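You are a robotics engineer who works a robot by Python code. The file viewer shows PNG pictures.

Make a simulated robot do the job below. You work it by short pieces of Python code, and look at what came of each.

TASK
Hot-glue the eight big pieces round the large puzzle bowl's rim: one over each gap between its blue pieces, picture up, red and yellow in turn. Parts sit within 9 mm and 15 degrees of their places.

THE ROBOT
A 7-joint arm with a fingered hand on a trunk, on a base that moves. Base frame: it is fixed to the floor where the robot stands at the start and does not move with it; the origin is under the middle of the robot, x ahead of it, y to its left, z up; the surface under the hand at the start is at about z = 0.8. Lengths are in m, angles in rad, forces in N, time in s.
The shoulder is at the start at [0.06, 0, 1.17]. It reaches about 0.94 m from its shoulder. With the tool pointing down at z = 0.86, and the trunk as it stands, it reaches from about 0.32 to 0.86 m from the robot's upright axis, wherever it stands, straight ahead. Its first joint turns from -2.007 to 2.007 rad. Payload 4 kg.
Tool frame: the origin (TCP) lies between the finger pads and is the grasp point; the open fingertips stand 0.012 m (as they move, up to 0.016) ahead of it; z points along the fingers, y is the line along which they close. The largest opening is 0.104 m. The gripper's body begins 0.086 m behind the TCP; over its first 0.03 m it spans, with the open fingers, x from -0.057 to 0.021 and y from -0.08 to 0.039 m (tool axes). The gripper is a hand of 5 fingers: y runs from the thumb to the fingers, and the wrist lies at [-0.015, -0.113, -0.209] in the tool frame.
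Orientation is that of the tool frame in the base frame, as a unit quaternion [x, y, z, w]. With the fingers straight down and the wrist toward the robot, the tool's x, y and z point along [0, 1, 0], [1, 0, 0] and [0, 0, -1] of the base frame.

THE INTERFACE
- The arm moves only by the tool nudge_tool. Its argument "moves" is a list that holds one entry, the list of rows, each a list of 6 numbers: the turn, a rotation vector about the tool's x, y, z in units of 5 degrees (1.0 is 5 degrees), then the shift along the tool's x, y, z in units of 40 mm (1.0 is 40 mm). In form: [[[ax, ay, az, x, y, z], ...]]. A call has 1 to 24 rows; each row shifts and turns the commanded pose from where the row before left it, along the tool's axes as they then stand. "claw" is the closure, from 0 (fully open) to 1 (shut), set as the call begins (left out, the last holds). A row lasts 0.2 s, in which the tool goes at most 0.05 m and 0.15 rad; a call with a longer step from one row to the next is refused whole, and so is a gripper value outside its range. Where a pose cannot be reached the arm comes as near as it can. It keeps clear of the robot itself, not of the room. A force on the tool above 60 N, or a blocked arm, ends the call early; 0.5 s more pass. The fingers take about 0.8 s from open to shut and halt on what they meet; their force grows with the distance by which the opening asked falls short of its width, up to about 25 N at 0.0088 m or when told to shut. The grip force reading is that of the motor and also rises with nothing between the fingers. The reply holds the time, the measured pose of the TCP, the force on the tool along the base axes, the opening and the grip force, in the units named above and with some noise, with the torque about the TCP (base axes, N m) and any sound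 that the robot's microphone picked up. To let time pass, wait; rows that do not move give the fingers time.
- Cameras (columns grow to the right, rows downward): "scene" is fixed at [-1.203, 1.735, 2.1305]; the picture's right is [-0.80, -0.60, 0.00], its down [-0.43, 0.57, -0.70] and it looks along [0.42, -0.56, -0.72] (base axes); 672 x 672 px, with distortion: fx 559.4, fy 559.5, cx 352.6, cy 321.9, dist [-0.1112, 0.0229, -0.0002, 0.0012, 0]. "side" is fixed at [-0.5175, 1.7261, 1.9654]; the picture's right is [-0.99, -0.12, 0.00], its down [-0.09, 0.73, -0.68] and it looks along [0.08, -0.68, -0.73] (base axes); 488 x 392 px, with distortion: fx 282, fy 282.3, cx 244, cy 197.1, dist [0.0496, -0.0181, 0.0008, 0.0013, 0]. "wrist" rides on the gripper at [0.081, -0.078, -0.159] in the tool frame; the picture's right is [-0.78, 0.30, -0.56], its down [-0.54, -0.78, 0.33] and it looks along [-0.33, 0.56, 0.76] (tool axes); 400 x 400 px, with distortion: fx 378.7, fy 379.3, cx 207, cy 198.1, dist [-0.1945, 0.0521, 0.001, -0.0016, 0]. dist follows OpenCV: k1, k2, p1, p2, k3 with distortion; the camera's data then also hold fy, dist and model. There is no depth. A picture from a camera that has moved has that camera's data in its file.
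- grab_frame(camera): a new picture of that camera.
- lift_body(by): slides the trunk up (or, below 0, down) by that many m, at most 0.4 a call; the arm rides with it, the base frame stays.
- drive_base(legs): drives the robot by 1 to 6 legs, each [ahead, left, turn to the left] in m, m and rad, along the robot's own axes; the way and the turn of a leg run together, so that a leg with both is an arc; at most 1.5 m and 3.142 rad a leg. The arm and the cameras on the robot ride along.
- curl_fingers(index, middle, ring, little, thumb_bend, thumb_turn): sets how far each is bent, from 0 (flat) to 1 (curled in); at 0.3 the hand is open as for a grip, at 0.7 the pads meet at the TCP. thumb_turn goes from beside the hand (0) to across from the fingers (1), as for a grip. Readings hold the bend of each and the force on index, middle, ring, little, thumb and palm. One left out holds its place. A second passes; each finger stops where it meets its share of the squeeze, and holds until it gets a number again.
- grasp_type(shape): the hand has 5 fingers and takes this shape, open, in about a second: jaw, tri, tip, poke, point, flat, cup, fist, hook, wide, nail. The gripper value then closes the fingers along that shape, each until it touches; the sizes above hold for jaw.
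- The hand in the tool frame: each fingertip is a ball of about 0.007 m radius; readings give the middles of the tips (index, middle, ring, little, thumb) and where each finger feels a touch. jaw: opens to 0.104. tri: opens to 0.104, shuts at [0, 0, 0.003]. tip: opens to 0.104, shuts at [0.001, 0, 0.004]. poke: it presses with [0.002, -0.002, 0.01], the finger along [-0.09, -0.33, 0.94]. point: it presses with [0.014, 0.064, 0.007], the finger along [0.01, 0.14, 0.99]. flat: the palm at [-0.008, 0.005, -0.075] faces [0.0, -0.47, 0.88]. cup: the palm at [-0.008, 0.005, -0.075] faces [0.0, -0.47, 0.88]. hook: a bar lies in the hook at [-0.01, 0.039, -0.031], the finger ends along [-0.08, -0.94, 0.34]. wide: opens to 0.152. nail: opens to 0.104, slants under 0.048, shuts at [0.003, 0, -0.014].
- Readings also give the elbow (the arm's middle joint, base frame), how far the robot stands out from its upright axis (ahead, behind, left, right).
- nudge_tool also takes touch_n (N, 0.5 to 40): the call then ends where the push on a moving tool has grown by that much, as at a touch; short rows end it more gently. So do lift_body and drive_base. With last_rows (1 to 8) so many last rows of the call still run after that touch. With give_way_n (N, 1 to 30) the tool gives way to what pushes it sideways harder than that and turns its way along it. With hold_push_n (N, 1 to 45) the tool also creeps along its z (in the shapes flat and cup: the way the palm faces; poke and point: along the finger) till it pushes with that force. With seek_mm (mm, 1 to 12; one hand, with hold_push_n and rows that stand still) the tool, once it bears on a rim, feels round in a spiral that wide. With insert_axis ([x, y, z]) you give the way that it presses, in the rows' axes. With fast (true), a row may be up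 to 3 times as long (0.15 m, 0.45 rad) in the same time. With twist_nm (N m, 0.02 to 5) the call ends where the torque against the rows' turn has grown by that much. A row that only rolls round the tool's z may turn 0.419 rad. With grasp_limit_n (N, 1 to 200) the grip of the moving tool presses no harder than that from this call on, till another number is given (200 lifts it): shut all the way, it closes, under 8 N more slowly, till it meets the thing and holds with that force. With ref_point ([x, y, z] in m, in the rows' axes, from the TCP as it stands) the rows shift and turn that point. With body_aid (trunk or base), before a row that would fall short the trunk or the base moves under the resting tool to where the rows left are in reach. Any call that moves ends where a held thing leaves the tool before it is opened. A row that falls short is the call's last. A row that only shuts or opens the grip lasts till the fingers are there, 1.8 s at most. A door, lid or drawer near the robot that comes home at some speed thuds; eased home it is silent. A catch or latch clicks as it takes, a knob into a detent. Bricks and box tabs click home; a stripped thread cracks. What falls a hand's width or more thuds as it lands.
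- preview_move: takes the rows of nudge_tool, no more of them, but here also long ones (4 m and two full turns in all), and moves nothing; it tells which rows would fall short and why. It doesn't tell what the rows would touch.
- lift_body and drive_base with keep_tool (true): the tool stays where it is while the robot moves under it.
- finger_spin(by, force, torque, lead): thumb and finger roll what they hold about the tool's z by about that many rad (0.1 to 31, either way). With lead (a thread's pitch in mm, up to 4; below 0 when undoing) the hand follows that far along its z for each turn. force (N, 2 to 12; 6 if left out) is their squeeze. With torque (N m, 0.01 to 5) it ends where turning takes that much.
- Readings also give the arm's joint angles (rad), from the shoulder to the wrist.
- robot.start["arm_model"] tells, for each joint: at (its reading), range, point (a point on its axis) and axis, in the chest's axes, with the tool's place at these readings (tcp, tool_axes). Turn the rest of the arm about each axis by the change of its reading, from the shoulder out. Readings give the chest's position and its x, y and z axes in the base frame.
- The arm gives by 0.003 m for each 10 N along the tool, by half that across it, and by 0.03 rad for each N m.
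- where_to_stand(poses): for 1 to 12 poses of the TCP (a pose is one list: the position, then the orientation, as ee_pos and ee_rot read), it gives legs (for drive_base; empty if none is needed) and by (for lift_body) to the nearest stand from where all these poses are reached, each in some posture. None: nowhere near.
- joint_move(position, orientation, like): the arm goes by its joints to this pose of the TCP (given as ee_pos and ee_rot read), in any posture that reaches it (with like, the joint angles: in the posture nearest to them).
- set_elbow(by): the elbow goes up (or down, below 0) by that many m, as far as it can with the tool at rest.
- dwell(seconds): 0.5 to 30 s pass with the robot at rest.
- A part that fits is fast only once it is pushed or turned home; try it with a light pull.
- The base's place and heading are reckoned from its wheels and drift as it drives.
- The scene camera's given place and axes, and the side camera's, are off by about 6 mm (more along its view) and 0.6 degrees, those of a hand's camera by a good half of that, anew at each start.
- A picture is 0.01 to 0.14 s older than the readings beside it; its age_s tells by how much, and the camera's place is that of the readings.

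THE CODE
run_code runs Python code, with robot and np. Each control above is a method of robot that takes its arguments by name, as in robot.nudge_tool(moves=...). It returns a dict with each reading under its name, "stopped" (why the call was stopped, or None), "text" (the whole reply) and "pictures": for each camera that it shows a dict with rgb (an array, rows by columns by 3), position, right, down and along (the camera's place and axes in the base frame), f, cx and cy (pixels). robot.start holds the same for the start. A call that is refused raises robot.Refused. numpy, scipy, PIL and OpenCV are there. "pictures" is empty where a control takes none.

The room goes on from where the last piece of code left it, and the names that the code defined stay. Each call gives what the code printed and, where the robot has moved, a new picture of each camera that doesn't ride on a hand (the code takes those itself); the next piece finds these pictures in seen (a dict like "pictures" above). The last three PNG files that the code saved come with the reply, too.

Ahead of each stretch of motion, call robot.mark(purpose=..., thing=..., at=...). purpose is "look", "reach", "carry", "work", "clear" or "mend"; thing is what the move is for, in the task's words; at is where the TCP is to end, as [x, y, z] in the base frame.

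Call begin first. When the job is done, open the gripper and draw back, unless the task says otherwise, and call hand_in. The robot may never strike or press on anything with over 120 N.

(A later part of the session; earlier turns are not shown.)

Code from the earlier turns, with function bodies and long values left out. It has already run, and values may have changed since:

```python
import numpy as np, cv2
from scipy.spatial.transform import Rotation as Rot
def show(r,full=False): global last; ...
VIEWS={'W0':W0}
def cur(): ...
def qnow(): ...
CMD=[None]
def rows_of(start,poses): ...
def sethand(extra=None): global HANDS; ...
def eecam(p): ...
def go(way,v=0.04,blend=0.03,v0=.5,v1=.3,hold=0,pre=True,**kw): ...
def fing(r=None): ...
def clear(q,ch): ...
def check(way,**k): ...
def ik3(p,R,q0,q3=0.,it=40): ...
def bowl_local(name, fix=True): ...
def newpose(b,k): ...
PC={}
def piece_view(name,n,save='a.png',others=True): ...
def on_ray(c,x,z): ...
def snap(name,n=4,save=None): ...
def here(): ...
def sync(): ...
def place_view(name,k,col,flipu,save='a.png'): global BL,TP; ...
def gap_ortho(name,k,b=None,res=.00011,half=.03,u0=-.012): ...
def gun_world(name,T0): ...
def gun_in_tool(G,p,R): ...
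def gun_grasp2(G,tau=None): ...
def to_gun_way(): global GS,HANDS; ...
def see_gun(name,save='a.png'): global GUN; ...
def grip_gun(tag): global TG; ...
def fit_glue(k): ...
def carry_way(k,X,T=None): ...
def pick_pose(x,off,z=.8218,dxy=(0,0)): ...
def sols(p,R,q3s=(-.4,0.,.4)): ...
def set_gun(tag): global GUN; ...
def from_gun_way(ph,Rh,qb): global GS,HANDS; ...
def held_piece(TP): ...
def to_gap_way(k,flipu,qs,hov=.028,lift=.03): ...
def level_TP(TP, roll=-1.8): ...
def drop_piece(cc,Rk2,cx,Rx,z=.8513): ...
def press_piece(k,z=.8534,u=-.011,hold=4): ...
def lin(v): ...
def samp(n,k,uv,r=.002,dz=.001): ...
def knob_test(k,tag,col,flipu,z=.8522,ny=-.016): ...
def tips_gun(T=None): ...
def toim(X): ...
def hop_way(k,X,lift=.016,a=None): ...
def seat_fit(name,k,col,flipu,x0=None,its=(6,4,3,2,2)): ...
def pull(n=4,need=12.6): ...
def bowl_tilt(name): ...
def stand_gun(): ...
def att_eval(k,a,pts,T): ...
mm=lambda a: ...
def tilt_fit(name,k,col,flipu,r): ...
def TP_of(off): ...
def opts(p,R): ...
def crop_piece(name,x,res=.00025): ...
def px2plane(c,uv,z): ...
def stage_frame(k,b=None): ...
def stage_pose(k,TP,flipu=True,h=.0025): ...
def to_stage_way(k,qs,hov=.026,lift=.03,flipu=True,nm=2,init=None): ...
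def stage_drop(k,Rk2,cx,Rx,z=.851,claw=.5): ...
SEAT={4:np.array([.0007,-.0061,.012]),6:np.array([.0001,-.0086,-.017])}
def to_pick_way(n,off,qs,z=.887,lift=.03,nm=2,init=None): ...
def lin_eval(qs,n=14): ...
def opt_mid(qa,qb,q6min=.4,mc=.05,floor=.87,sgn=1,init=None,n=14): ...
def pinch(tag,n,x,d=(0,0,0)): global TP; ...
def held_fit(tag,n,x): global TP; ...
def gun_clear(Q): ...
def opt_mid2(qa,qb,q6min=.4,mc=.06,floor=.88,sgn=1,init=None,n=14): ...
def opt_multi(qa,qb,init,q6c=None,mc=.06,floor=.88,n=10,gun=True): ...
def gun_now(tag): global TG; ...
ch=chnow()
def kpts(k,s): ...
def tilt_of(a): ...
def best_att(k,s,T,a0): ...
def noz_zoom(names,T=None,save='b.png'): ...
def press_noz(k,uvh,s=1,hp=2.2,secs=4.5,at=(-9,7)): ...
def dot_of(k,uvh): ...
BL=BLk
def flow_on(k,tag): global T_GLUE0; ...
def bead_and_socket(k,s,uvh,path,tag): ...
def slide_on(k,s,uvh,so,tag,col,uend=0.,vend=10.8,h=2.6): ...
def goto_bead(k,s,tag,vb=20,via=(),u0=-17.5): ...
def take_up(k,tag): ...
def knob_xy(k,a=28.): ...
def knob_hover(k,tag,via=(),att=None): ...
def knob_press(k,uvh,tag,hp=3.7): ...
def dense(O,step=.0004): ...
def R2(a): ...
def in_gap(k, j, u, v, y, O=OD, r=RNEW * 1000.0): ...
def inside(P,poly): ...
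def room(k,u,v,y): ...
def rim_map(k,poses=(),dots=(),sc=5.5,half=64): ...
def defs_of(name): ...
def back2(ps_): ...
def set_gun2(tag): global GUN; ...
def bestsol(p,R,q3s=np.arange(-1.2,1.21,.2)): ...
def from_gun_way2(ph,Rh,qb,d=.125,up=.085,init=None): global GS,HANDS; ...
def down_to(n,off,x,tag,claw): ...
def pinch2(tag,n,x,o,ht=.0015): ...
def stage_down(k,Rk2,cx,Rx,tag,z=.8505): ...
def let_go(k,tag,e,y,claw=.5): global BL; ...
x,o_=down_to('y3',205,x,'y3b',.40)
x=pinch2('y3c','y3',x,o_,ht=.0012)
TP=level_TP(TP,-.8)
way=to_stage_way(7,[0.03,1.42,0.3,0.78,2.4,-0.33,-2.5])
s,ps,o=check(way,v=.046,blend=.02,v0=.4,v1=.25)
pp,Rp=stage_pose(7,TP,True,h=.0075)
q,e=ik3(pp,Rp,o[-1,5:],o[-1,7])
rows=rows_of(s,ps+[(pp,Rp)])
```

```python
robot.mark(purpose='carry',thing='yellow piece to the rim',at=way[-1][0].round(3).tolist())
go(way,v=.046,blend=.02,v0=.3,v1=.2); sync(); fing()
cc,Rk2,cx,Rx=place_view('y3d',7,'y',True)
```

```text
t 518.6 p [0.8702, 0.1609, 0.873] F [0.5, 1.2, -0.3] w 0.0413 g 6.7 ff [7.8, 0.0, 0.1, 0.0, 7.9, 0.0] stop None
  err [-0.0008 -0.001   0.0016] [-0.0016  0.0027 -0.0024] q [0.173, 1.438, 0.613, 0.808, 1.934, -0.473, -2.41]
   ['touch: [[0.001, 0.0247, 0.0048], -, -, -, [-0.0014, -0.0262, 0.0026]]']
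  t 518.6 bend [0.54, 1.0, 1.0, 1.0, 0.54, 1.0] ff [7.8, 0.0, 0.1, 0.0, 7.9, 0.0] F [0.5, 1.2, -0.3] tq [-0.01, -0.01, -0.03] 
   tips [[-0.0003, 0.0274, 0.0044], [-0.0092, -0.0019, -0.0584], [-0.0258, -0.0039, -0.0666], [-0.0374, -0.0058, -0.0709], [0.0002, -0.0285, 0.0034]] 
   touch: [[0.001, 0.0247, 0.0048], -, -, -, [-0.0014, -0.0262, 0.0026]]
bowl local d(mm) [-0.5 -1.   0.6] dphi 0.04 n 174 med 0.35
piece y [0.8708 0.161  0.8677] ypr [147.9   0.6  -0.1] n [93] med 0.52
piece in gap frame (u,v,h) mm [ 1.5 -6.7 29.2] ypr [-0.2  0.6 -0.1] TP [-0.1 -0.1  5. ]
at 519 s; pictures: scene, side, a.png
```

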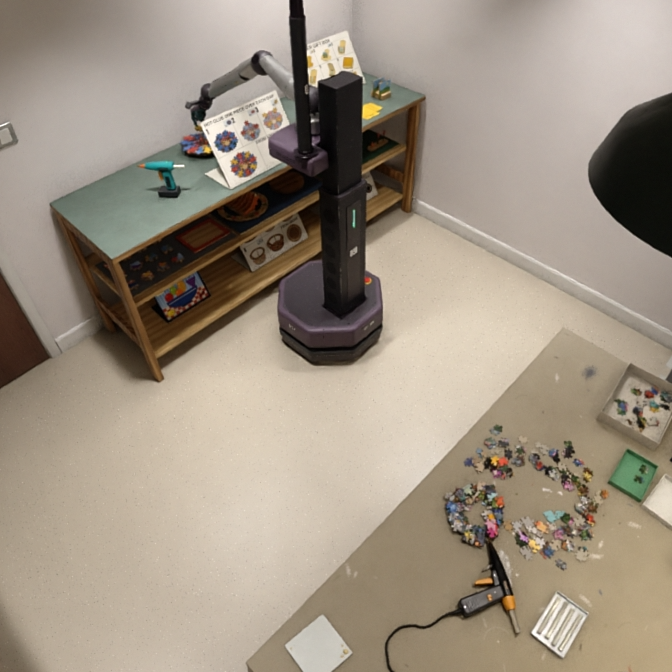

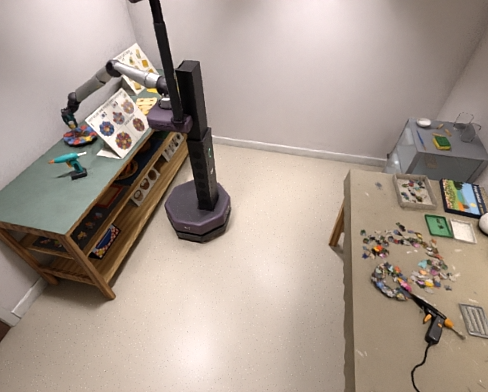

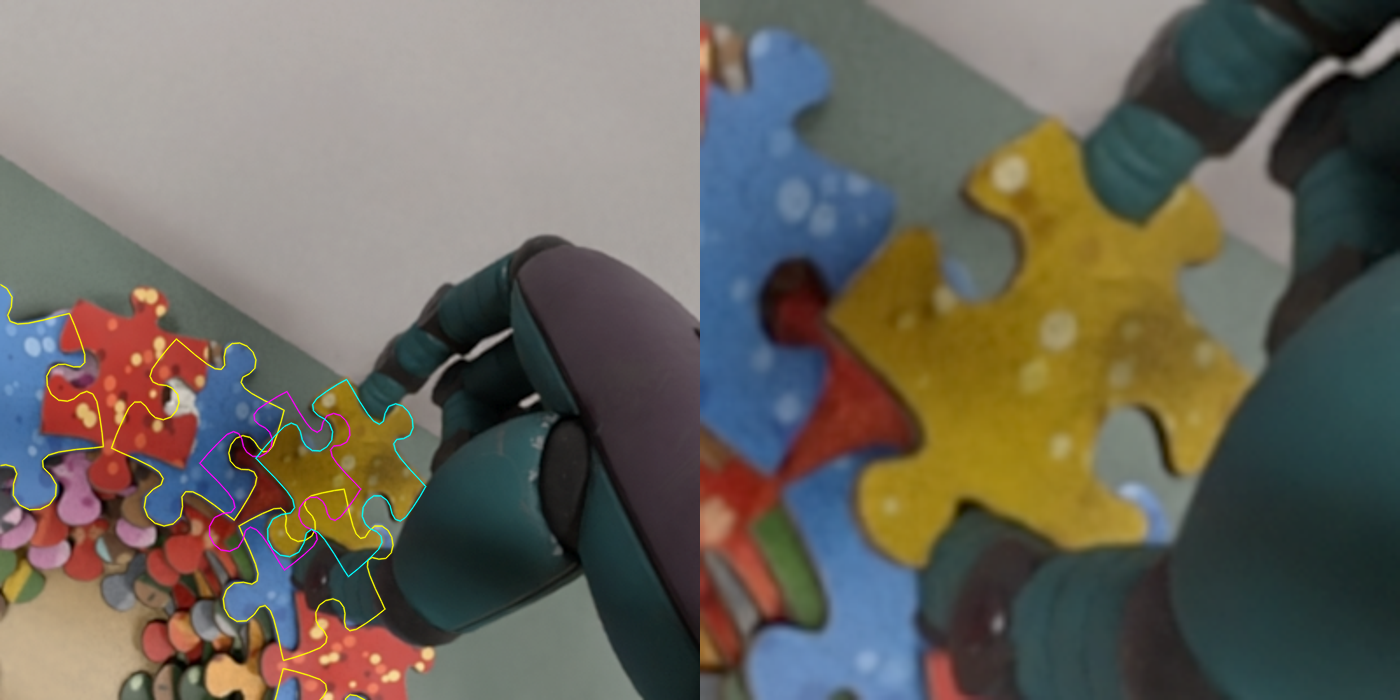

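```python
e,y=stage_down(7,Rk2,cx,Rx,'y3e',z=.8508)
```

```text
t 520.0 p [0.8723, 0.1603, 0.8508] F [0.2, -0.2, 1.3] w 0.0413 g 7.1 ff [7.9, 0.0, 0.1, 0.0, 9.9, 0.0] stop None
  err [ 0.0013 -0.0006  0.    ] [ 0.0006  0.0005 -0.0032] q [0.164, 1.487, 0.611, 0.768, 1.922, -0.457, -2.412]
   ['touch: [[0.0012, 0.0243, 0.0037], -, -, -, [0.0011, -0.0275, 0.0048]]']
bowl local d(mm) [-0.1 -1.1  0.4] dphi 0.07 n 150 med 0.42
piece y [0.8717 0.1607 0.8461] ypr [148.    1.    0.9] n [92] med 0.60
piece in gap frame (u,v,h) mm [ 2.  -6.7  7.8] ypr [-0.1  1.   0.9] TP [-0.  -0.1  5. ]
room [ 3.4 10.9]
at 520 s; pictures: scene, side, a.png
```

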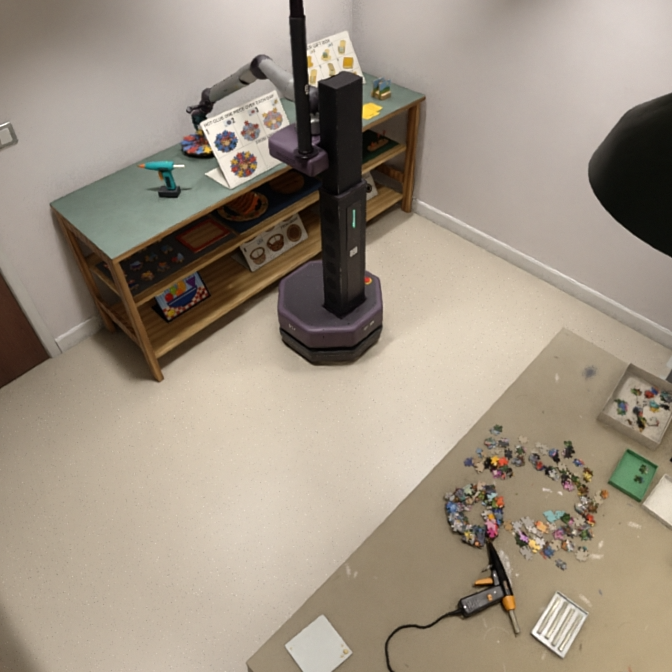

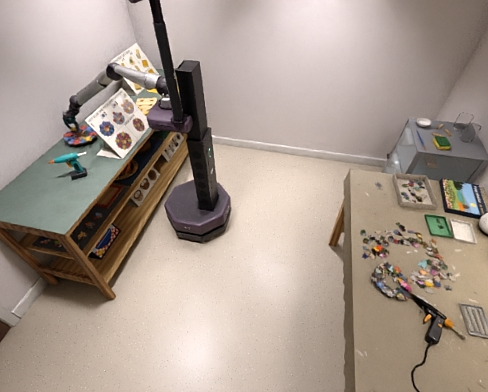

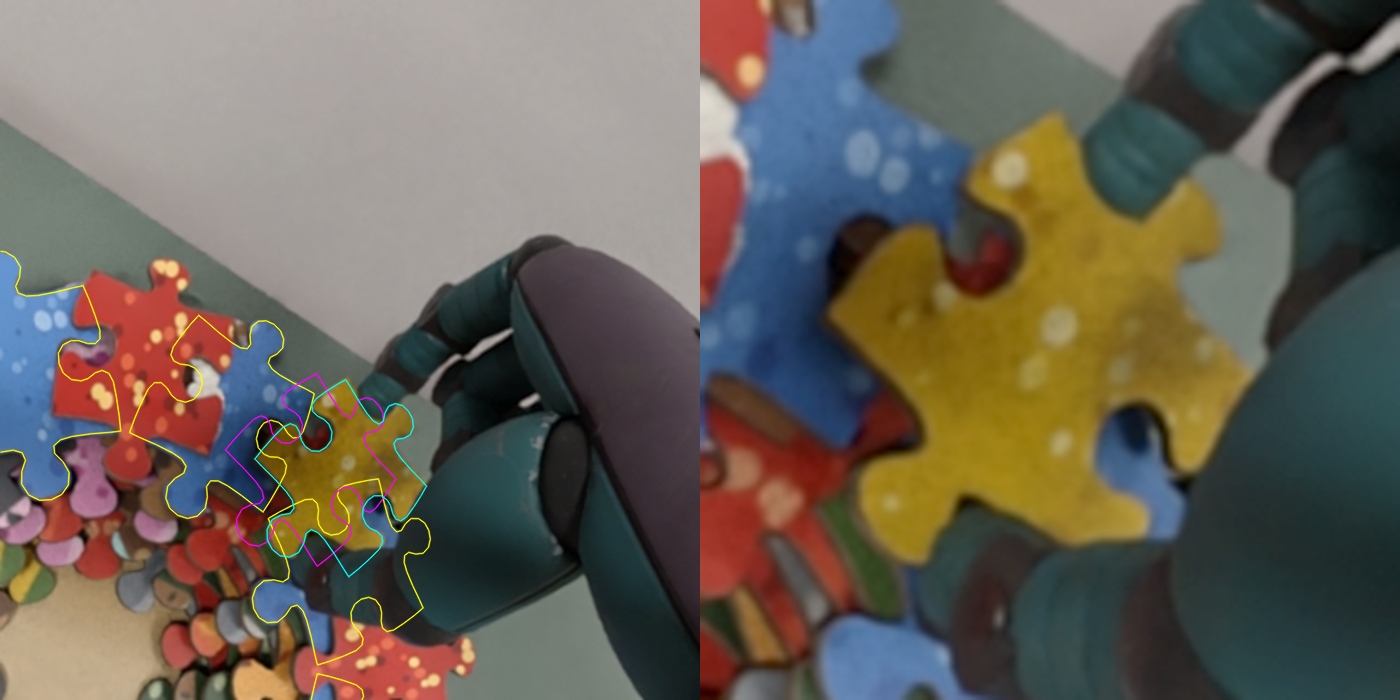

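```python
def let_go(k,tag,e,y,claw=.5,up=0.):
    global BL
    robot.mark(purpose='clear',thing='yellow piece',at=(cur()[0]+[0,0,up]).round(3).tolist())
    p,R=CMD[0]; rows=rows_of((p,R),[(p+[0,0,up],R)]) if up else [[0.]*6]
    show(robot.nudge_tool(moves=[rows],claw=claw)); CMD[0]=(p+[0,0,up],R)
    snap(tag); BL=bowl_local(tag); r=seat_fit(tag,k,'y',True,[e[0]*1e-3,e[1]*1e-3,np.radians(y)],its=(8,6,4,3,2,2)); SEAT[k]=r
    tilt_fit(tag,k,'y',True,r); print('room',room(k,r[0]*1e3,r[1]*1e3,np.degrees(r[2])).round(1))
let_go(7,'y3f',e,y,claw=.46,up=.0022); fing()
```

```text
t 520.8 p [0.8704, 0.1613, 0.8518] F [0.0, -0.1, 0.4] w 0.0539 g 0.2 ff [0.0, 0.0, 0.0, 0.1, 0.0, 0.1] stop None
bowl local d(mm) [ 0.4 -0.7  1. ] dphi 0.00 n 146 med 0.46
piece y [0.8707 0.161  0.8412] ypr [146.6   0.    0. ] n [122] med 0.54
seat (u,v) mm [ 0.8 -7.4] yaw -1.5
piece y [0.8704 0.1614 0.8418] ypr [146.9   1.3  -0.6] n [119] med 0.47
y3f [ 0.3 -7.2  2.9] [-1.2  1.3 -0.6]
room [ 2.3 10.8]
  t 520.8 bend [0.49, 0.99, 1.0, 1.0, 0.49, 1.0] ff [0.0, 0.0, 0.0, 0.1, 0.0, 0.1] F [0.0, -0.1, 0.4] tq [0.02, -0.03, 0.04] 
   tips [[0.0002, 0.0337, 0.0042], [-0.0089, -0.0028, -0.056], [-0.0248, -0.0051, -0.0634], [-0.0363, -0.0068, -0.0687], [-0.0003, -0.0369, 0.0027]]
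at 521 s; pictures: scene, side, b.png
```

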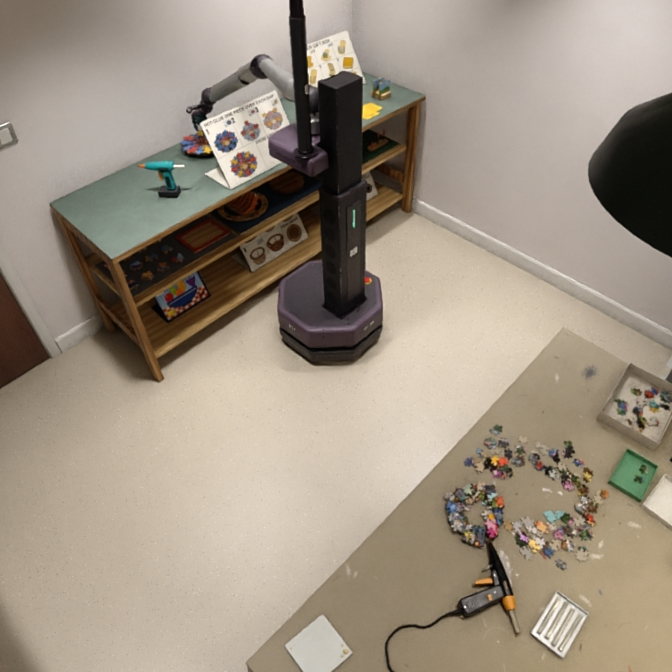

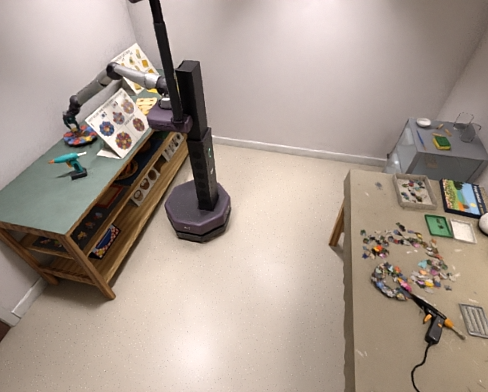

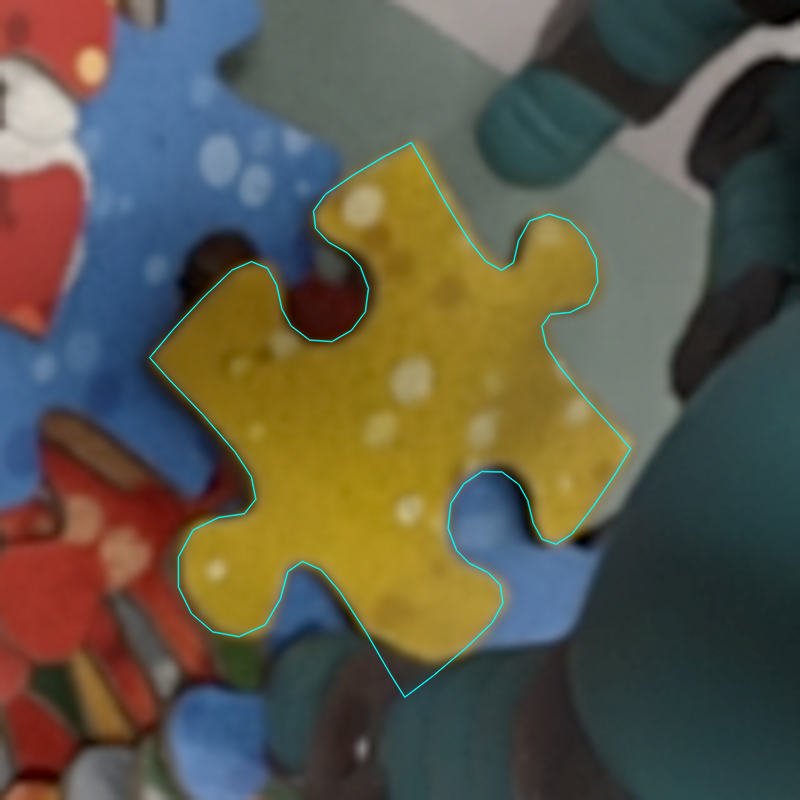

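```python
sethand(); p,R=CMD[0]; w0=[(p+[0,0,.025],R),(p+[-.025,-.03,.06],R)]
s,ps,o=check(w0,v=.03,blend=.012); qa=o[-1,5:]
for off,qs in [(-26,[0.77,1.2,0,1.45,1.84,0.36,-2.32]),(26,[0.84,1.38,0,0.98,0.86,0.98,-2.12])]:
    pe=pick_pose(PC['y1'],off,z=.887); qb=ik3(*pe,qs,0.)[0]; print(off,qb.round(2),np.round(clear(qb,ch),3))
    Q,c,wl,fl,p_,R_=lin_eval([qa,qb],12); print(np.c_[p_,c,wl,fl,np.degrees(np.arccos(-R_[:,2,2]))].round(3))
```

```text
5 rows; ikerr 0.0001 clear card/wall/table/bowl [0.0594 0.0191 0.0541 0.0142] q [ 0.28  1.3   0.62  0.99  1.92 -0.45 -2.39] maxdq [0.03 0.05 0.   0.07 0.   0.01 0.01] q2max 1.45
-26 [ 0.77  1.04  0.    1.53  1.62  0.35 -2.08] [0.037 0.289 0.073 0.348]
[[ 0.845  0.133  0.912  0.088  0.041  0.9    0.788]
 [ 0.837  0.094  0.909  0.083  0.046  0.897  2.785]
 [ 0.824  0.056  0.906  0.074  0.054  0.893  4.389]
 [ 0.808  0.019  0.903  0.064  0.066  0.889  5.586]
 [ 0.788 -0.017  0.9    0.053  0.082  0.886  6.375]
 [ 0.765 -0.051  0.897  0.037  0.101  0.883  6.76 ]
 [ 0.737 -0.084  0.894  0.022  0.124  0.88   6.749]
 [ 0.706 -0.114  0.891  0.012  0.151  0.877  6.356]
 [ 0.672 -0.141  0.889  0.025  0.181  0.875  5.602]
 [ 0.635 -0.165  0.887  0.015  0.214  0.874  4.518]
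 [ 0.596 -0.186  0.887  0.01   0.25   0.874  3.167]
 [ 0.554 -0.203  0.887  0.037  0.289  0.875  1.796]]
26 [ 0.84  1.23  0.    1.07  0.83  1.02 -2.07] [0.135 0.281 0.073 0.326]
[[ 0.845  0.133  0.912  0.088  0.041  0.9    0.788]
 [ 0.857  0.081  0.918  0.083  0.027  0.903  7.363]
 [ 0.861  0.035  0.925  0.077  0.021  0.907 12.868]
 [ 0.857 -0.007  0.93   0.069  0.021  0.91  17.17 ]
 [ 0.846 -0.044  0.932  0.059  0.028  0.911 20.146]
 [ 0.827 -0.077  0.932  0.049  0.043  0.91  21.698]
 [ 0.801 -0.106  0.927  0.049  0.067  0.906 21.771]
 [ 0.767 -0.131  0.92   0.062  0.099  0.9   20.353]
 [ 0.725 -0.154  0.911  0.044  0.139  0.893 17.482]
 [ 0.675 -0.173  0.901  0.056  0.185  0.885 13.237]
 [ 0.618 -0.19   0.893  0.091  0.231  0.879  7.755]
 [ 0.554 -0.203  0.887  0.135  0.281  0.875  1.788]]
at 521 s; pictures: none, as the robot has not moved
```

```python
pe=pick_pose(PC['y1'],26,z=.887); qb=ik3(*pe,[0.84,1.38,0,0.98,0.86,0.98,-2.12],0.)[0]
for d in ([-.045,-.06,.075],[-.055,-.08,.08],[-.06,-.06,.09]):
    w0=[(p+[0,0,.025],R),(p+d,R)]; s,ps,o=check(w0,v=.035,blend=.012); qa=o[-1,5:]
    Q,c,wl,fl,p_,R_=lin_eval([qa,qb],24); print(d,c.min().round(3),wl.min().round(3),fl.min().round(3))
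```

```text
5 rows; ikerr 0.0 clear card/wall/table/bowl [0.064  0.0198 0.0602 0.0203] q [ 0.36  1.24  0.62  1.1   1.93 -0.42 -2.41] maxdq [0.06 0.07 0.01 0.1  0.01 0.02 0.02] q2max 1.44
[-0.045, -0.06, 0.075] 0.041 0.039 0.875
6 rows; ikerr 0.0002 clear card/wall/table/bowl [0.0629 0.0195 0.0588 0.0189] q [ 0.41  1.22  0.63  1.13  1.93 -0.41 -2.44] maxdq [0.06 0.06 0.01 0.1  0.   0.02 0.02] q2max 1.44
[-0.055, -0.08, 0.08] 0.04 0.048 0.875
6 rows; ikerr 0.0 clear card/wall/table/bowl [0.0625 0.0195 0.0583 0.0184] q [ 0.38  1.17  0.61  1.18  1.91 -0.41 -2.37] maxdq [0.05 0.08 0.01 0.11 0.01 0.02 0.03] q2max 1.44
[-0.06, -0.06, 0.09] 0.035 0.052 0.875
at 521 s; pictures: none, as the robot has not moved
```

```python
pe=pick_pose(PC['y1'],26,z=.897); qb=ik3(*pe,[0.84,1.38,0,0.98,0.86,0.98,-2.12],0.)[0]
w0=[(p+[0,0,.025],R),(p+[-.05,-.07,.075],R)]
robot.mark(purpose='reach',thing='yellow piece',at=pe[0].round(3).tolist())
go(w0,v=.04,blend=.012,v0=.2,v1=.7)
Q,c,wl,fl,p_,R_=lin_eval([qnow(),qb],24); print(c.min().round(3),wl.min().round(3),fl.min().round(3)); assert c.min()>.035 and wl.min()>.035
r=robot.joint_move(position=pe[0].tolist(),orientation=Rot.from_matrix(pe[1]).as_quat().tolist(),like=qb.tolist()); show(r); print(r['joint angles']); sync()
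x=piece_view('y1a','y1',others=False); x=on_ray(eecam(VIEWS['y1a']),x,.8165); print(x)
```

```text
t 522.4 p [0.8223, 0.092, 0.9274] F [-0.3, 0.2, -0.4] w 0.0567 g 0.1 ff [0.0, 0.1, 0.0, 0.0, 0.1, 0.1] stop None
  err [ 0.0013  0.0011 -0.0006] [ 0.0019 -0.001  -0.0047] q [0.37, 1.227, 0.602, 1.114, 1.939, -0.4, -2.414]
0.037 0.043 0.885
t 525.9 p [0.5544, -0.2038, 0.8983] F [0.6, -0.2, -0.3] w 0.0567 g 0.0 ff [0.1, 0.1, 0.1, 0.1, 0.0, 0.0] stop None
[0.853, 1.197, 0.028, 1.107, 0.806, 0.997, -2.063]
piece y [ 0.5546 -0.2019  0.8216] ypr [ 9.3 -0.  -0. ] n [120] med 0.58
[ 0.5571 -0.2024  0.8165  0.1621 -0.     -0.    ]
at 526 s; pictures: scene, side, a.png
```

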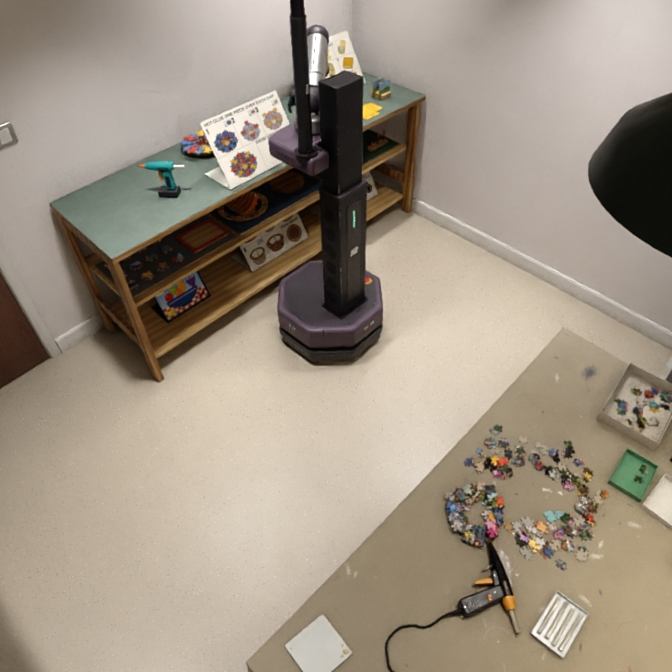

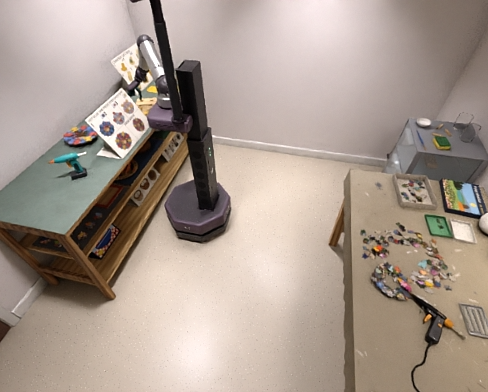

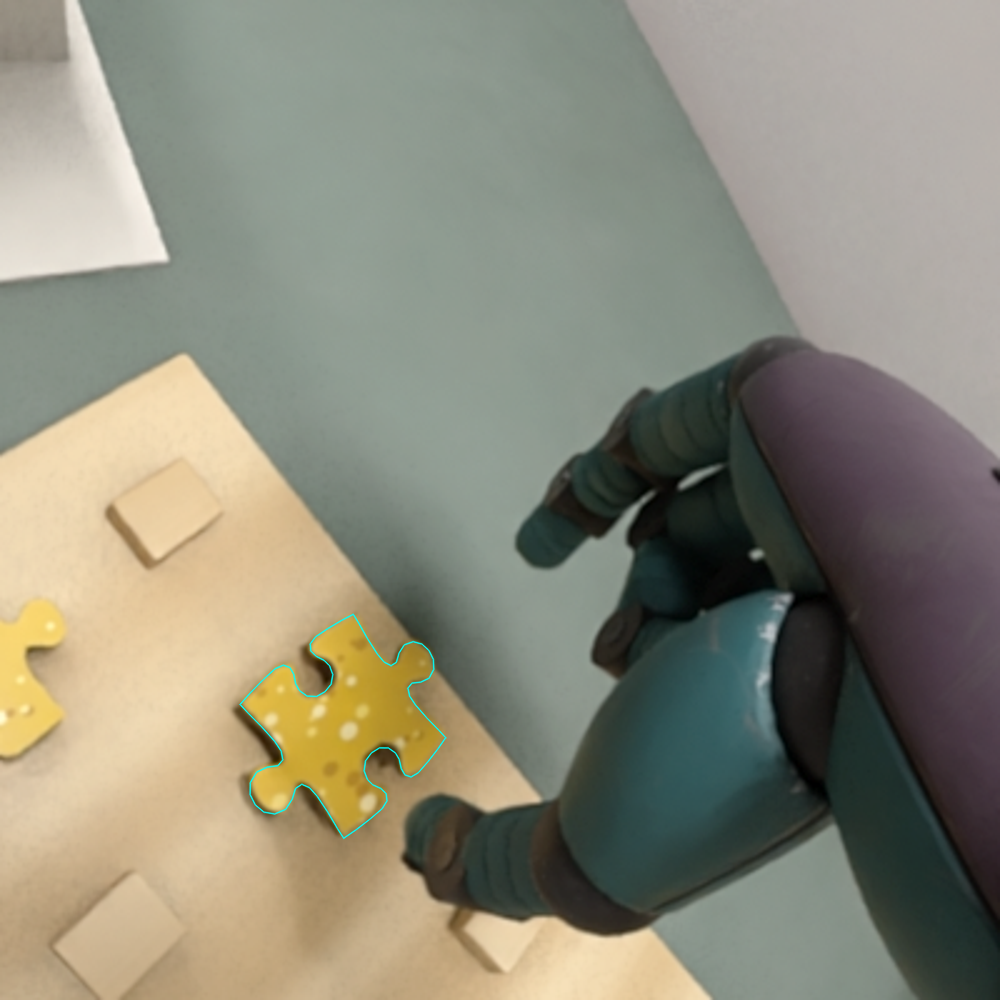

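```python
x,o_=down_to('y1',25,x,'y1b',.40)
m=o_.mean(0)
if np.abs(m[:2]).max()<.003 and abs(m[2]-.0012)<.003: x=pinch2('y1c','y1',x,o_,ht=.0012)
```

```text
t 527.5 p [0.5559, -0.2011, 0.8224] F [-0.7, 0.6, 0.5] w 0.0623 g 0.2 ff [0.1, 0.1, 0.0, 0.0, 0.1, 0.0] stop None
  err [-0.0012  0.0013  0.0004] [ 0.0043  0.0076 -0.0013] q [0.859, 1.374, 0.052, 0.991, 0.805, 0.949, -2.098]
piece y [ 0.5551 -0.2014  0.8184] ypr [ 8.6 -0.   0. ] n [122] med 0.72
tips in piece frame mm [[35.8, 16.1, 1.3], [-33.8, -16.7, 0.4]]
  t 527.5 bend [0.46, 0.93, 0.95, 0.96, 0.46, 1.0] ff [0.1, 0.1, 0.0, 0.0, 0.1, 0.0] F [-0.7, 0.6, 0.5] tq [0.01, 0.0, -0.01] 
   tips [[-0.0007, 0.0384, 0.0038], [-0.0092, -0.0036, -0.0472], [-0.0248, -0.0068, -0.0556], [-0.0364, -0.0078, -0.0617], [-0.0003, -0.0386, 0.0026]]
d [-1.   0.1  0.4]
t 528.6 p [0.5562, -0.2015, 0.8215] F [0.0, -0.4, -0.4] w 0.0447 g 6.9 ff [1.4, 0.0, 0.0, 0.0, 1.4, 0.0] stop None
  t 528.6 bend [0.53, 0.93, 0.95, 0.96, 0.53, 1.0] ff [1.4, 0.0, 0.0, 0.0, 1.4, 0.0] F [0.0, -0.4, -0.4] tq [-0.01, 0.02, -0.04] 
   tips [[-0.0006, 0.0289, 0.0042], [-0.0092, -0.0036, -0.0472], [-0.0248, -0.0068, -0.0556], [-0.0364, -0.0078, -0.0617], [-0.0002, -0.0322, 0.0028]] 
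   touch: [[0.0008, 0.0254, 0.0036], -, -, -, [0.0006, -0.0263, 0.0026]]
piece y [ 0.5559 -0.2021  0.8184] ypr [ 8.  -1.2 -0.1] n [98] med 0.45
tips in piece frame mm [[26.7, 12.8, -0.8], [-28.4, -13.7, -0.0]]
TP [ 0.2 -1.   3.5]
t 529.7 p [0.5563, -0.2015, 0.8214] F [-0.6, 0.0, -0.1] w 0.0407 g 7.0 ff [6.9, 0.1, 0.1, 0.0, 6.8, 0.0] stop None
  t 529.7 bend [0.55, 0.99, 1.0, 1.0, 0.54, 1.0] ff [6.9, 0.1, 0.1, 0.0, 6.8, 0.0] F [-0.31, 0.12, 0.0] tq [0.02, 0.06, 0.02] 
   tips [[0.0002, 0.0265, 0.0046], [-0.0085, -0.0042, -0.057], [-0.0254, -0.0064, -0.0637], [-0.0362, -0.0073, -0.0683], [0.0001, -0.0303, 0.0029]] 
   touch: [[0.0021, 0.0229, 0.0034], -, -, -, [-0.0028, -0.0265, 0.0033]]
piece y [ 0.556  -0.2024  0.8183] ypr [11.3 -0.8 -1. ] n [91] med 0.48
tips in piece frame mm [[24.9, 11.5, -0.9], [-27.3, -10.8, -0.5]]
TP [-0.2 -1.1  3.4]
at 530 s; pictures: scene, side, a.png
```

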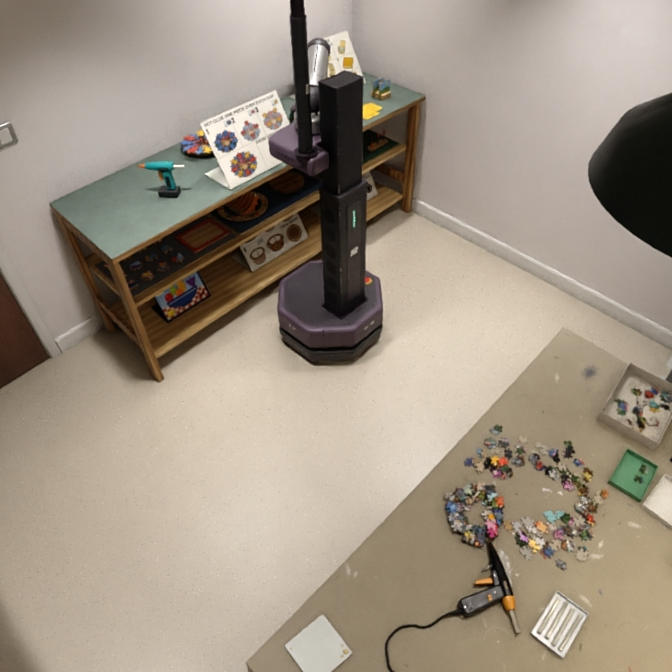

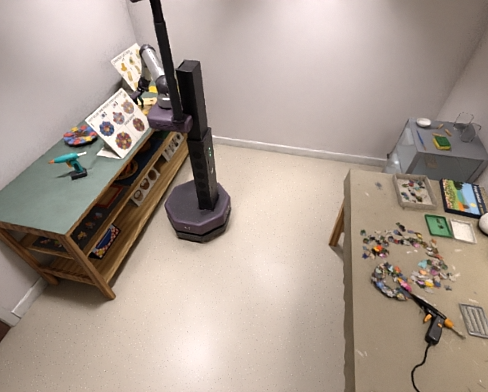

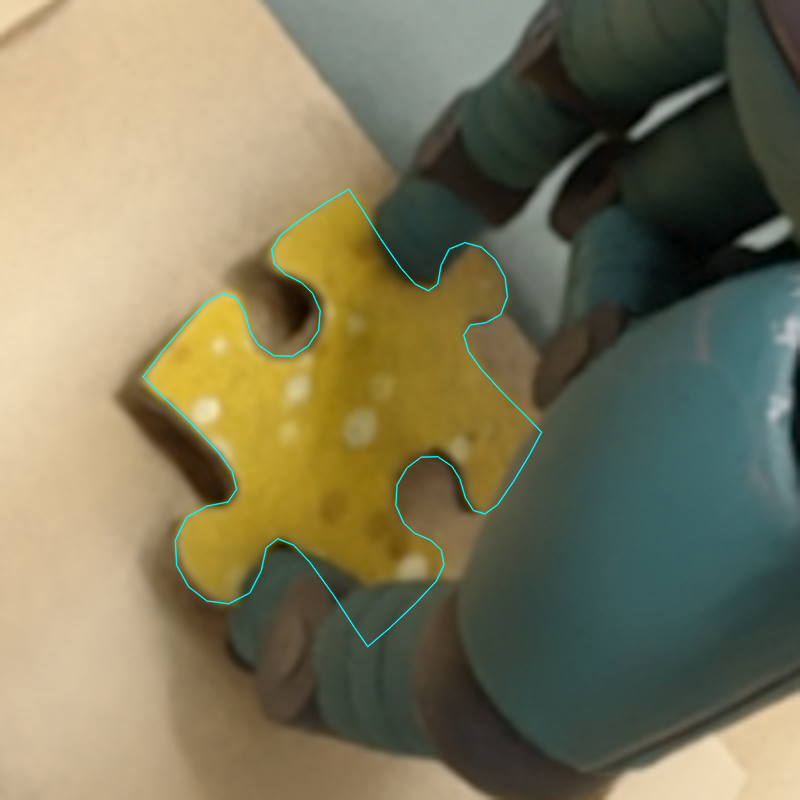

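```python
TP=level_TP(TP,-.8)
way=to_stage_way(5,[0.17,1.58,0.0,0.42,0.69,1.34,-1.98]); s,ps,o=check(way,v=.046,blend=.02,v0=.3,v1=.2)
print(np.c_[[p for p,R in ps],o[:,1:5],o[:,5:]].round(2))
pp,Rp=stage_pose(5,TP,True,h=.0075); q,e=ik3(pp,Rp,o[-1,5:],o[-1,7]); print(q.round(2),e,np.round(clear(q,ch),3))
rows=rows_of(s,ps+[(pp,Rp)]); print(robot.preview_move(moves=[rows[:24]])['text'],len(rows))
```

```text
qb [ 0.16  1.43  0.    0.6   0.69  1.28 -1.95]
opt: card 0.049 wall 0.114 low 0.838 gun 1.000 len 0.43 [[0.56, -0.2, 0.85], [0.6, -0.17, 0.88], [0.63, -0.13, 0.9], [0.67, -0.09, 0.92], [0.7, -0.04, 0.93], [0.72, 0.01, 0.93], [0.75, 0.07, 0.91], [0.76, 0.14, 0.89]]
13 rows; ikerr 0.0001 clear card/wall/table/bowl [0.0507 0.1142 0.0284 0.0157] q [ 0.19  1.5   0.1   0.55  0.58  1.25 -1.93] maxdq [0.08 0.03 0.01 0.08 0.05 0.09 0.06] q2max 1.5
[[ 0.56 -0.2   0.84  0.12  0.28  0.03  0.32  0.86  1.33  0.05  1.02  0.8   0.96 -2.09]
 [ 0.58 -0.19  0.86  0.12  0.26  0.05  0.3   0.81  1.3   0.04  0.99  0.77  1.02 -2.05]
 [ 0.6  -0.16  0.89  0.1   0.23  0.07  0.27  0.74  1.3   0.03  0.91  0.72  1.11 -1.99]
 [ 0.63 -0.13  0.9   0.08  0.2   0.09  0.24  0.66  1.31  0.03  0.84  0.68  1.2  -1.94]
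 [ 0.66 -0.1   0.92  0.06  0.18  0.1   0.21  0.59  1.32  0.03  0.76  0.64  1.27 -1.9 ]
 [ 0.68 -0.07  0.93  0.05  0.16  0.11  0.17  0.52  1.34  0.04  0.69  0.62  1.32 -1.88]
 [ 0.7  -0.03  0.93  0.05  0.14  0.11  0.13  0.45  1.36  0.05  0.64  0.61  1.35 -1.87]
 [ 0.72  0.01  0.93  0.07  0.13  0.11  0.1   0.38  1.38  0.06  0.61  0.6   1.35 -1.87]
 [ 0.74  0.05  0.92  0.07  0.12  0.1   0.07  0.32  1.4   0.07  0.6   0.59  1.33 -1.88]
 [ 0.75  0.09  0.91  0.08  0.12  0.09  0.05  0.26  1.42  0.09  0.6   0.59  1.3  -1.9 ]
 [ 0.76  0.12  0.9   0.08  0.11  0.08  0.05  0.21  1.43  0.1   0.6   0.59  1.27 -1.91]
 [ 0.76  0.14  0.88  0.07  0.11  0.07  0.03  0.19  1.46  0.1   0.58  0.58  1.25 -1.93]
 [ 0.76  0.14  0.87  0.06  0.11  0.06  0.02  0.19  1.5   0.1   0.55  0.58  1.25 -1.93]]
[ 0.19  1.54  0.1   0.51  0.59  1.25 -1.94] 1.3607214197936908e-05 [ 0.042  0.114  0.035 -0.005]
every row is in reach
fingertips at the last pose, as now bent (base frame): [[0.765, 0.164, 0.846], [0.769, 0.132, 0.906], [0.785, 0.128, 0.913], [0.796, 0.125, 0.918], [0.757, 0.109, 0.846]] 14
at 530 s; pictures: scene, side
```

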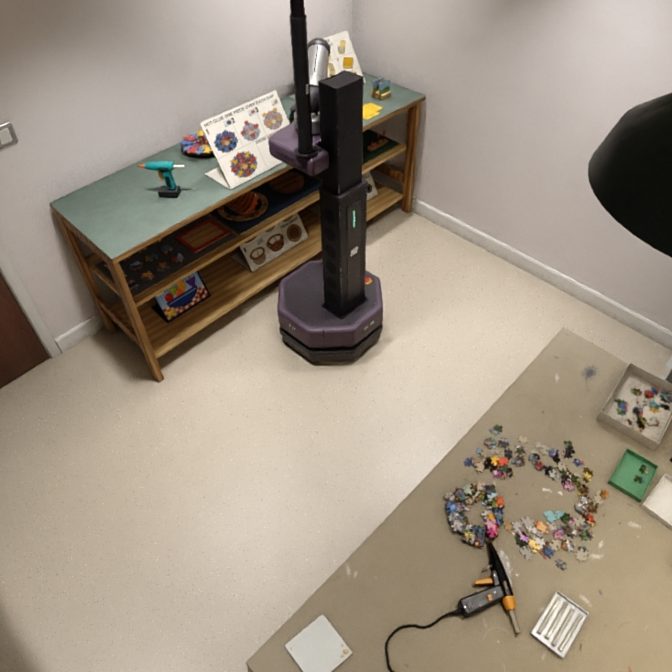

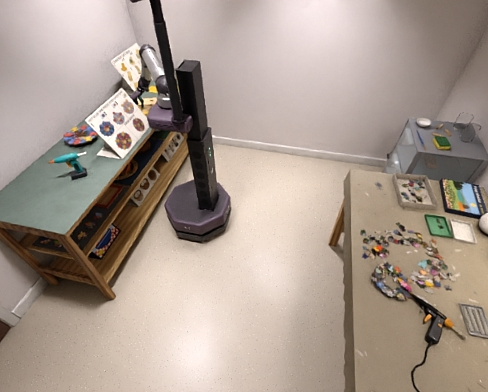

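```python
robot.mark(purpose='carry',thing='yellow piece to the rim',at=way[-1][0].round(3).tolist())
go(way,v=.046,blend=.02,v0=.3,v1=.2); sync(); fing()
cc,Rk2,cx,Rx=place_view('y1d',5,'y',True,save='b.png')
ee=newpose(BL,5)[1].T@(cx-cc)
if abs(ee[0]-.0018)<.006 and abs(ee[1]-.007)<.006 and last['finger forces'][0]>5: e,y=stage_down(5,Rk2,cx,Rx,'y1e',z=.8508)
```

```text
t 533.8 p [0.7603, 0.1383, 0.8701] F [-0.3, -0.2, 0.1] w 0.0407 g 6.6 ff [7.7, 0.0, 0.0, 0.0, 7.1, 0.0] stop None
  err [-0.0018  0.0009  0.0003] [ 0.0042  0.0008 -0.0023] q [0.187, 1.477, 0.091, 0.586, 0.607, 1.237, -1.946]
   ['touch: [[0.0005, 0.023, 0.0033], -, -, -, [-0.0013, -0.0259, 0.0026]]']
  t 533.8 bend [0.55, 1.0, 1.0, 1.0, 0.53, 1.0] ff [7.7, 0.0, 0.0, 0.0, 7.1, 0.0] F [-0.3, -0.2, 0.1] tq [0.01, 0.02, -0.01] 
   tips [[0.0002, 0.0265, 0.0046], [-0.0088, -0.0018, -0.0596], [-0.0246, -0.0043, -0.0649], [-0.0367, -0.0054, -0.0699], [0.0001, -0.0303, 0.0029]] 
   touch: [[0.0005, 0.023, 0.0033], -, -, -, [-0.0013, -0.0259, 0.0026]]
bowl local d(mm) [-1.2 -0.6 -0.7] dphi 0.04 n 313 med 0.31
piece y [0.7594 0.1371 0.8666] ypr [58.7 -0.7 -1. ] n [82] med 0.46
piece in gap frame (u,v,h) mm [ 1.4  4.9 29.5] ypr [ 0.6 -0.7 -1. ] TP [-0.  -1.1  3.4]
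t 534.8 p [0.761, 0.1371, 0.8514] F [0.2, 0.7, -1.3] w 0.0407 g 6.9 ff [7.7, 0.1, 0.0, 0.1, 7.1, 0.0] stop None
  err [-0.0001  0.0005  0.0006] [ 0.0015 -0.0018  0.0037] q [0.187, 1.532, 0.093, 0.531, 0.606, 1.236, -1.943]
   ['touch: [[0.0003, 0.0237, 0.004], -, -, -, [-0.0013, -0.0259, 0.003]]']
bowl local d(mm) [-1.  -0.5  0.3] dphi 0.01 n 325 med 0.31
piece y [0.7611 0.1355 0.8476] ypr [56.6  0.5 -4.5] n [86] med 0.53
piece in gap frame (u,v,h) mm [2.  7.1 9.4] ypr [-1.5  0.5 -4.5] TP [ 0.2 -1.3  3.4]
room [15.4  3.2]
at 535 s; pictures: scene, side, b.png, a.png
```

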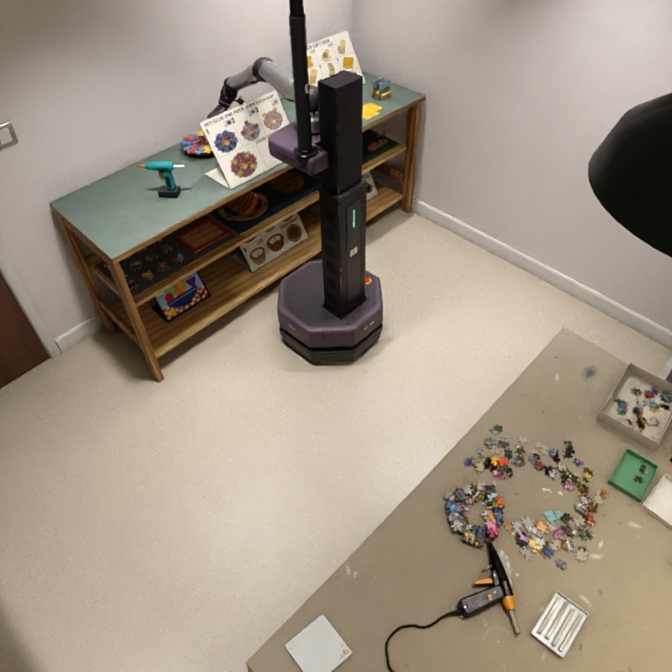

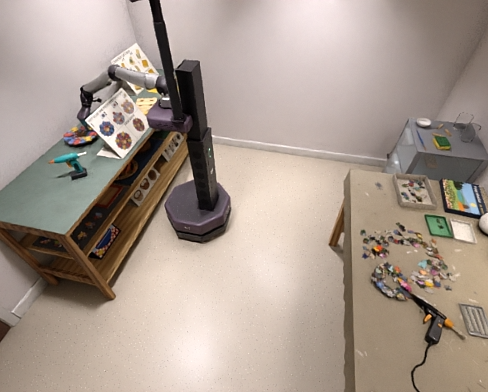

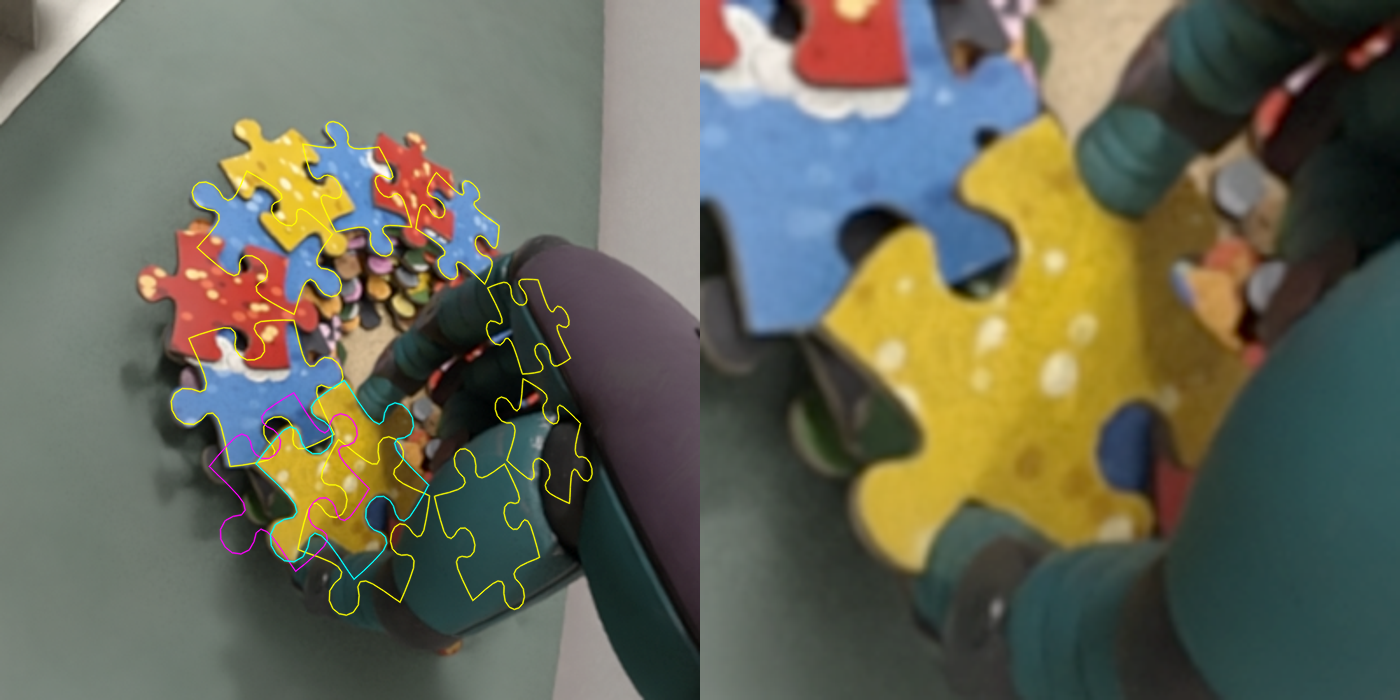

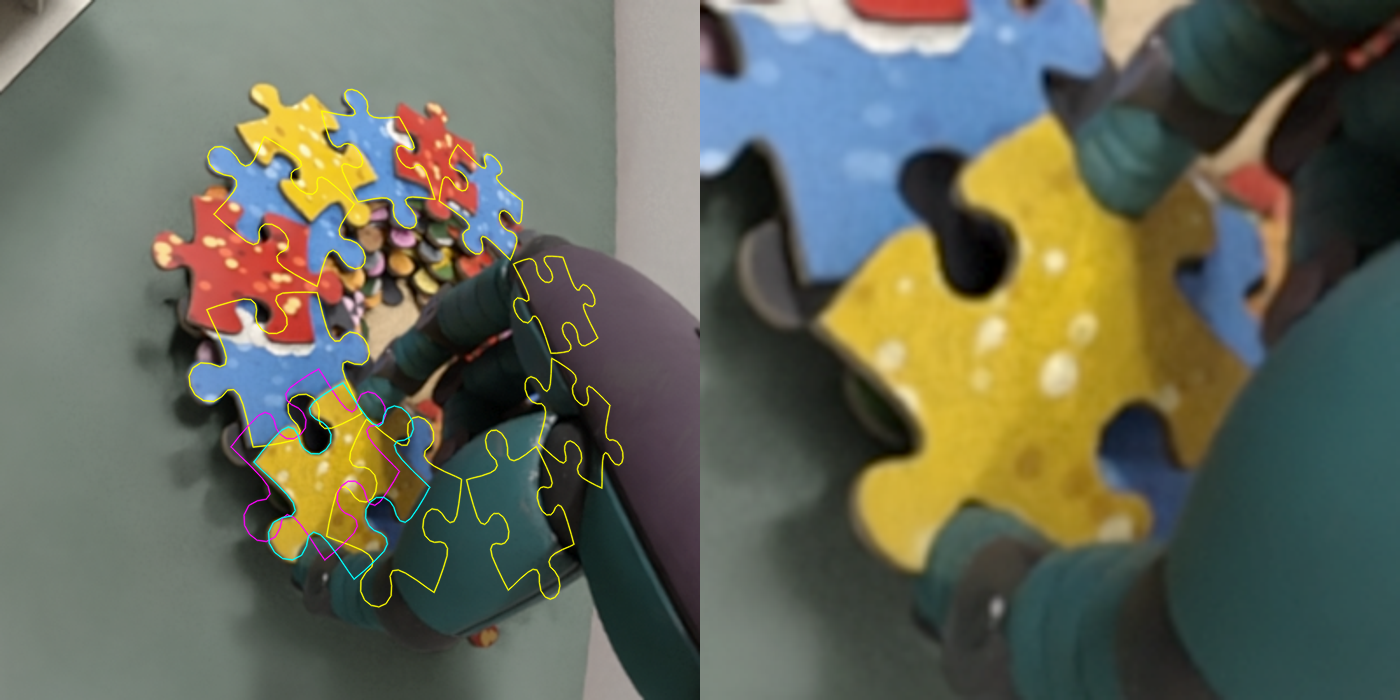

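```python
let_go(5,'y1f',e,y,claw=.46); fing()
```

```text
t 536.3 p [0.7611, 0.137, 0.8514] F [0.1, 0.4, 0.0] w 0.0573 g 0.0 ff [0.1, 0.1, 0.0, 0.1, 0.0, 0.0] stop None
bowl local d(mm) [-0.9 -0.4  0.2] dphi -0.04 n 322 med 0.32
piece y [0.7616 0.136  0.8404] ypr [53.7 -0.  -0. ] n [91] med 0.67
seat (u,v) mm [1.5 7.4] yaw -4.3
piece y [0.7612 0.1355 0.8404] ypr [54.1 -3.6 -1.6] n [104] med 0.47
y1f [2.1 7.2 2.3] [-3.9 -3.6 -1.6]
room [16.4  2.5]
  t 536.3 bend [0.48, 0.93, 0.96, 0.97, 0.48, 1.0] ff [0.1, 0.1, 0.0, 0.1, 0.0, 0.0] F [-0.03, -0.17, -0.23] tq [-0.04, -0.04, 0.01] 
   tips [[0.0008, 0.035, 0.004], [-0.0092, -0.0034, -0.0467], [-0.0248, -0.0069, -0.0576], [-0.0372, -0.0083, -0.063], [-0.0006, -0.0364, 0.0033]]
at 536 s; pictures: scene, side, b.png
```

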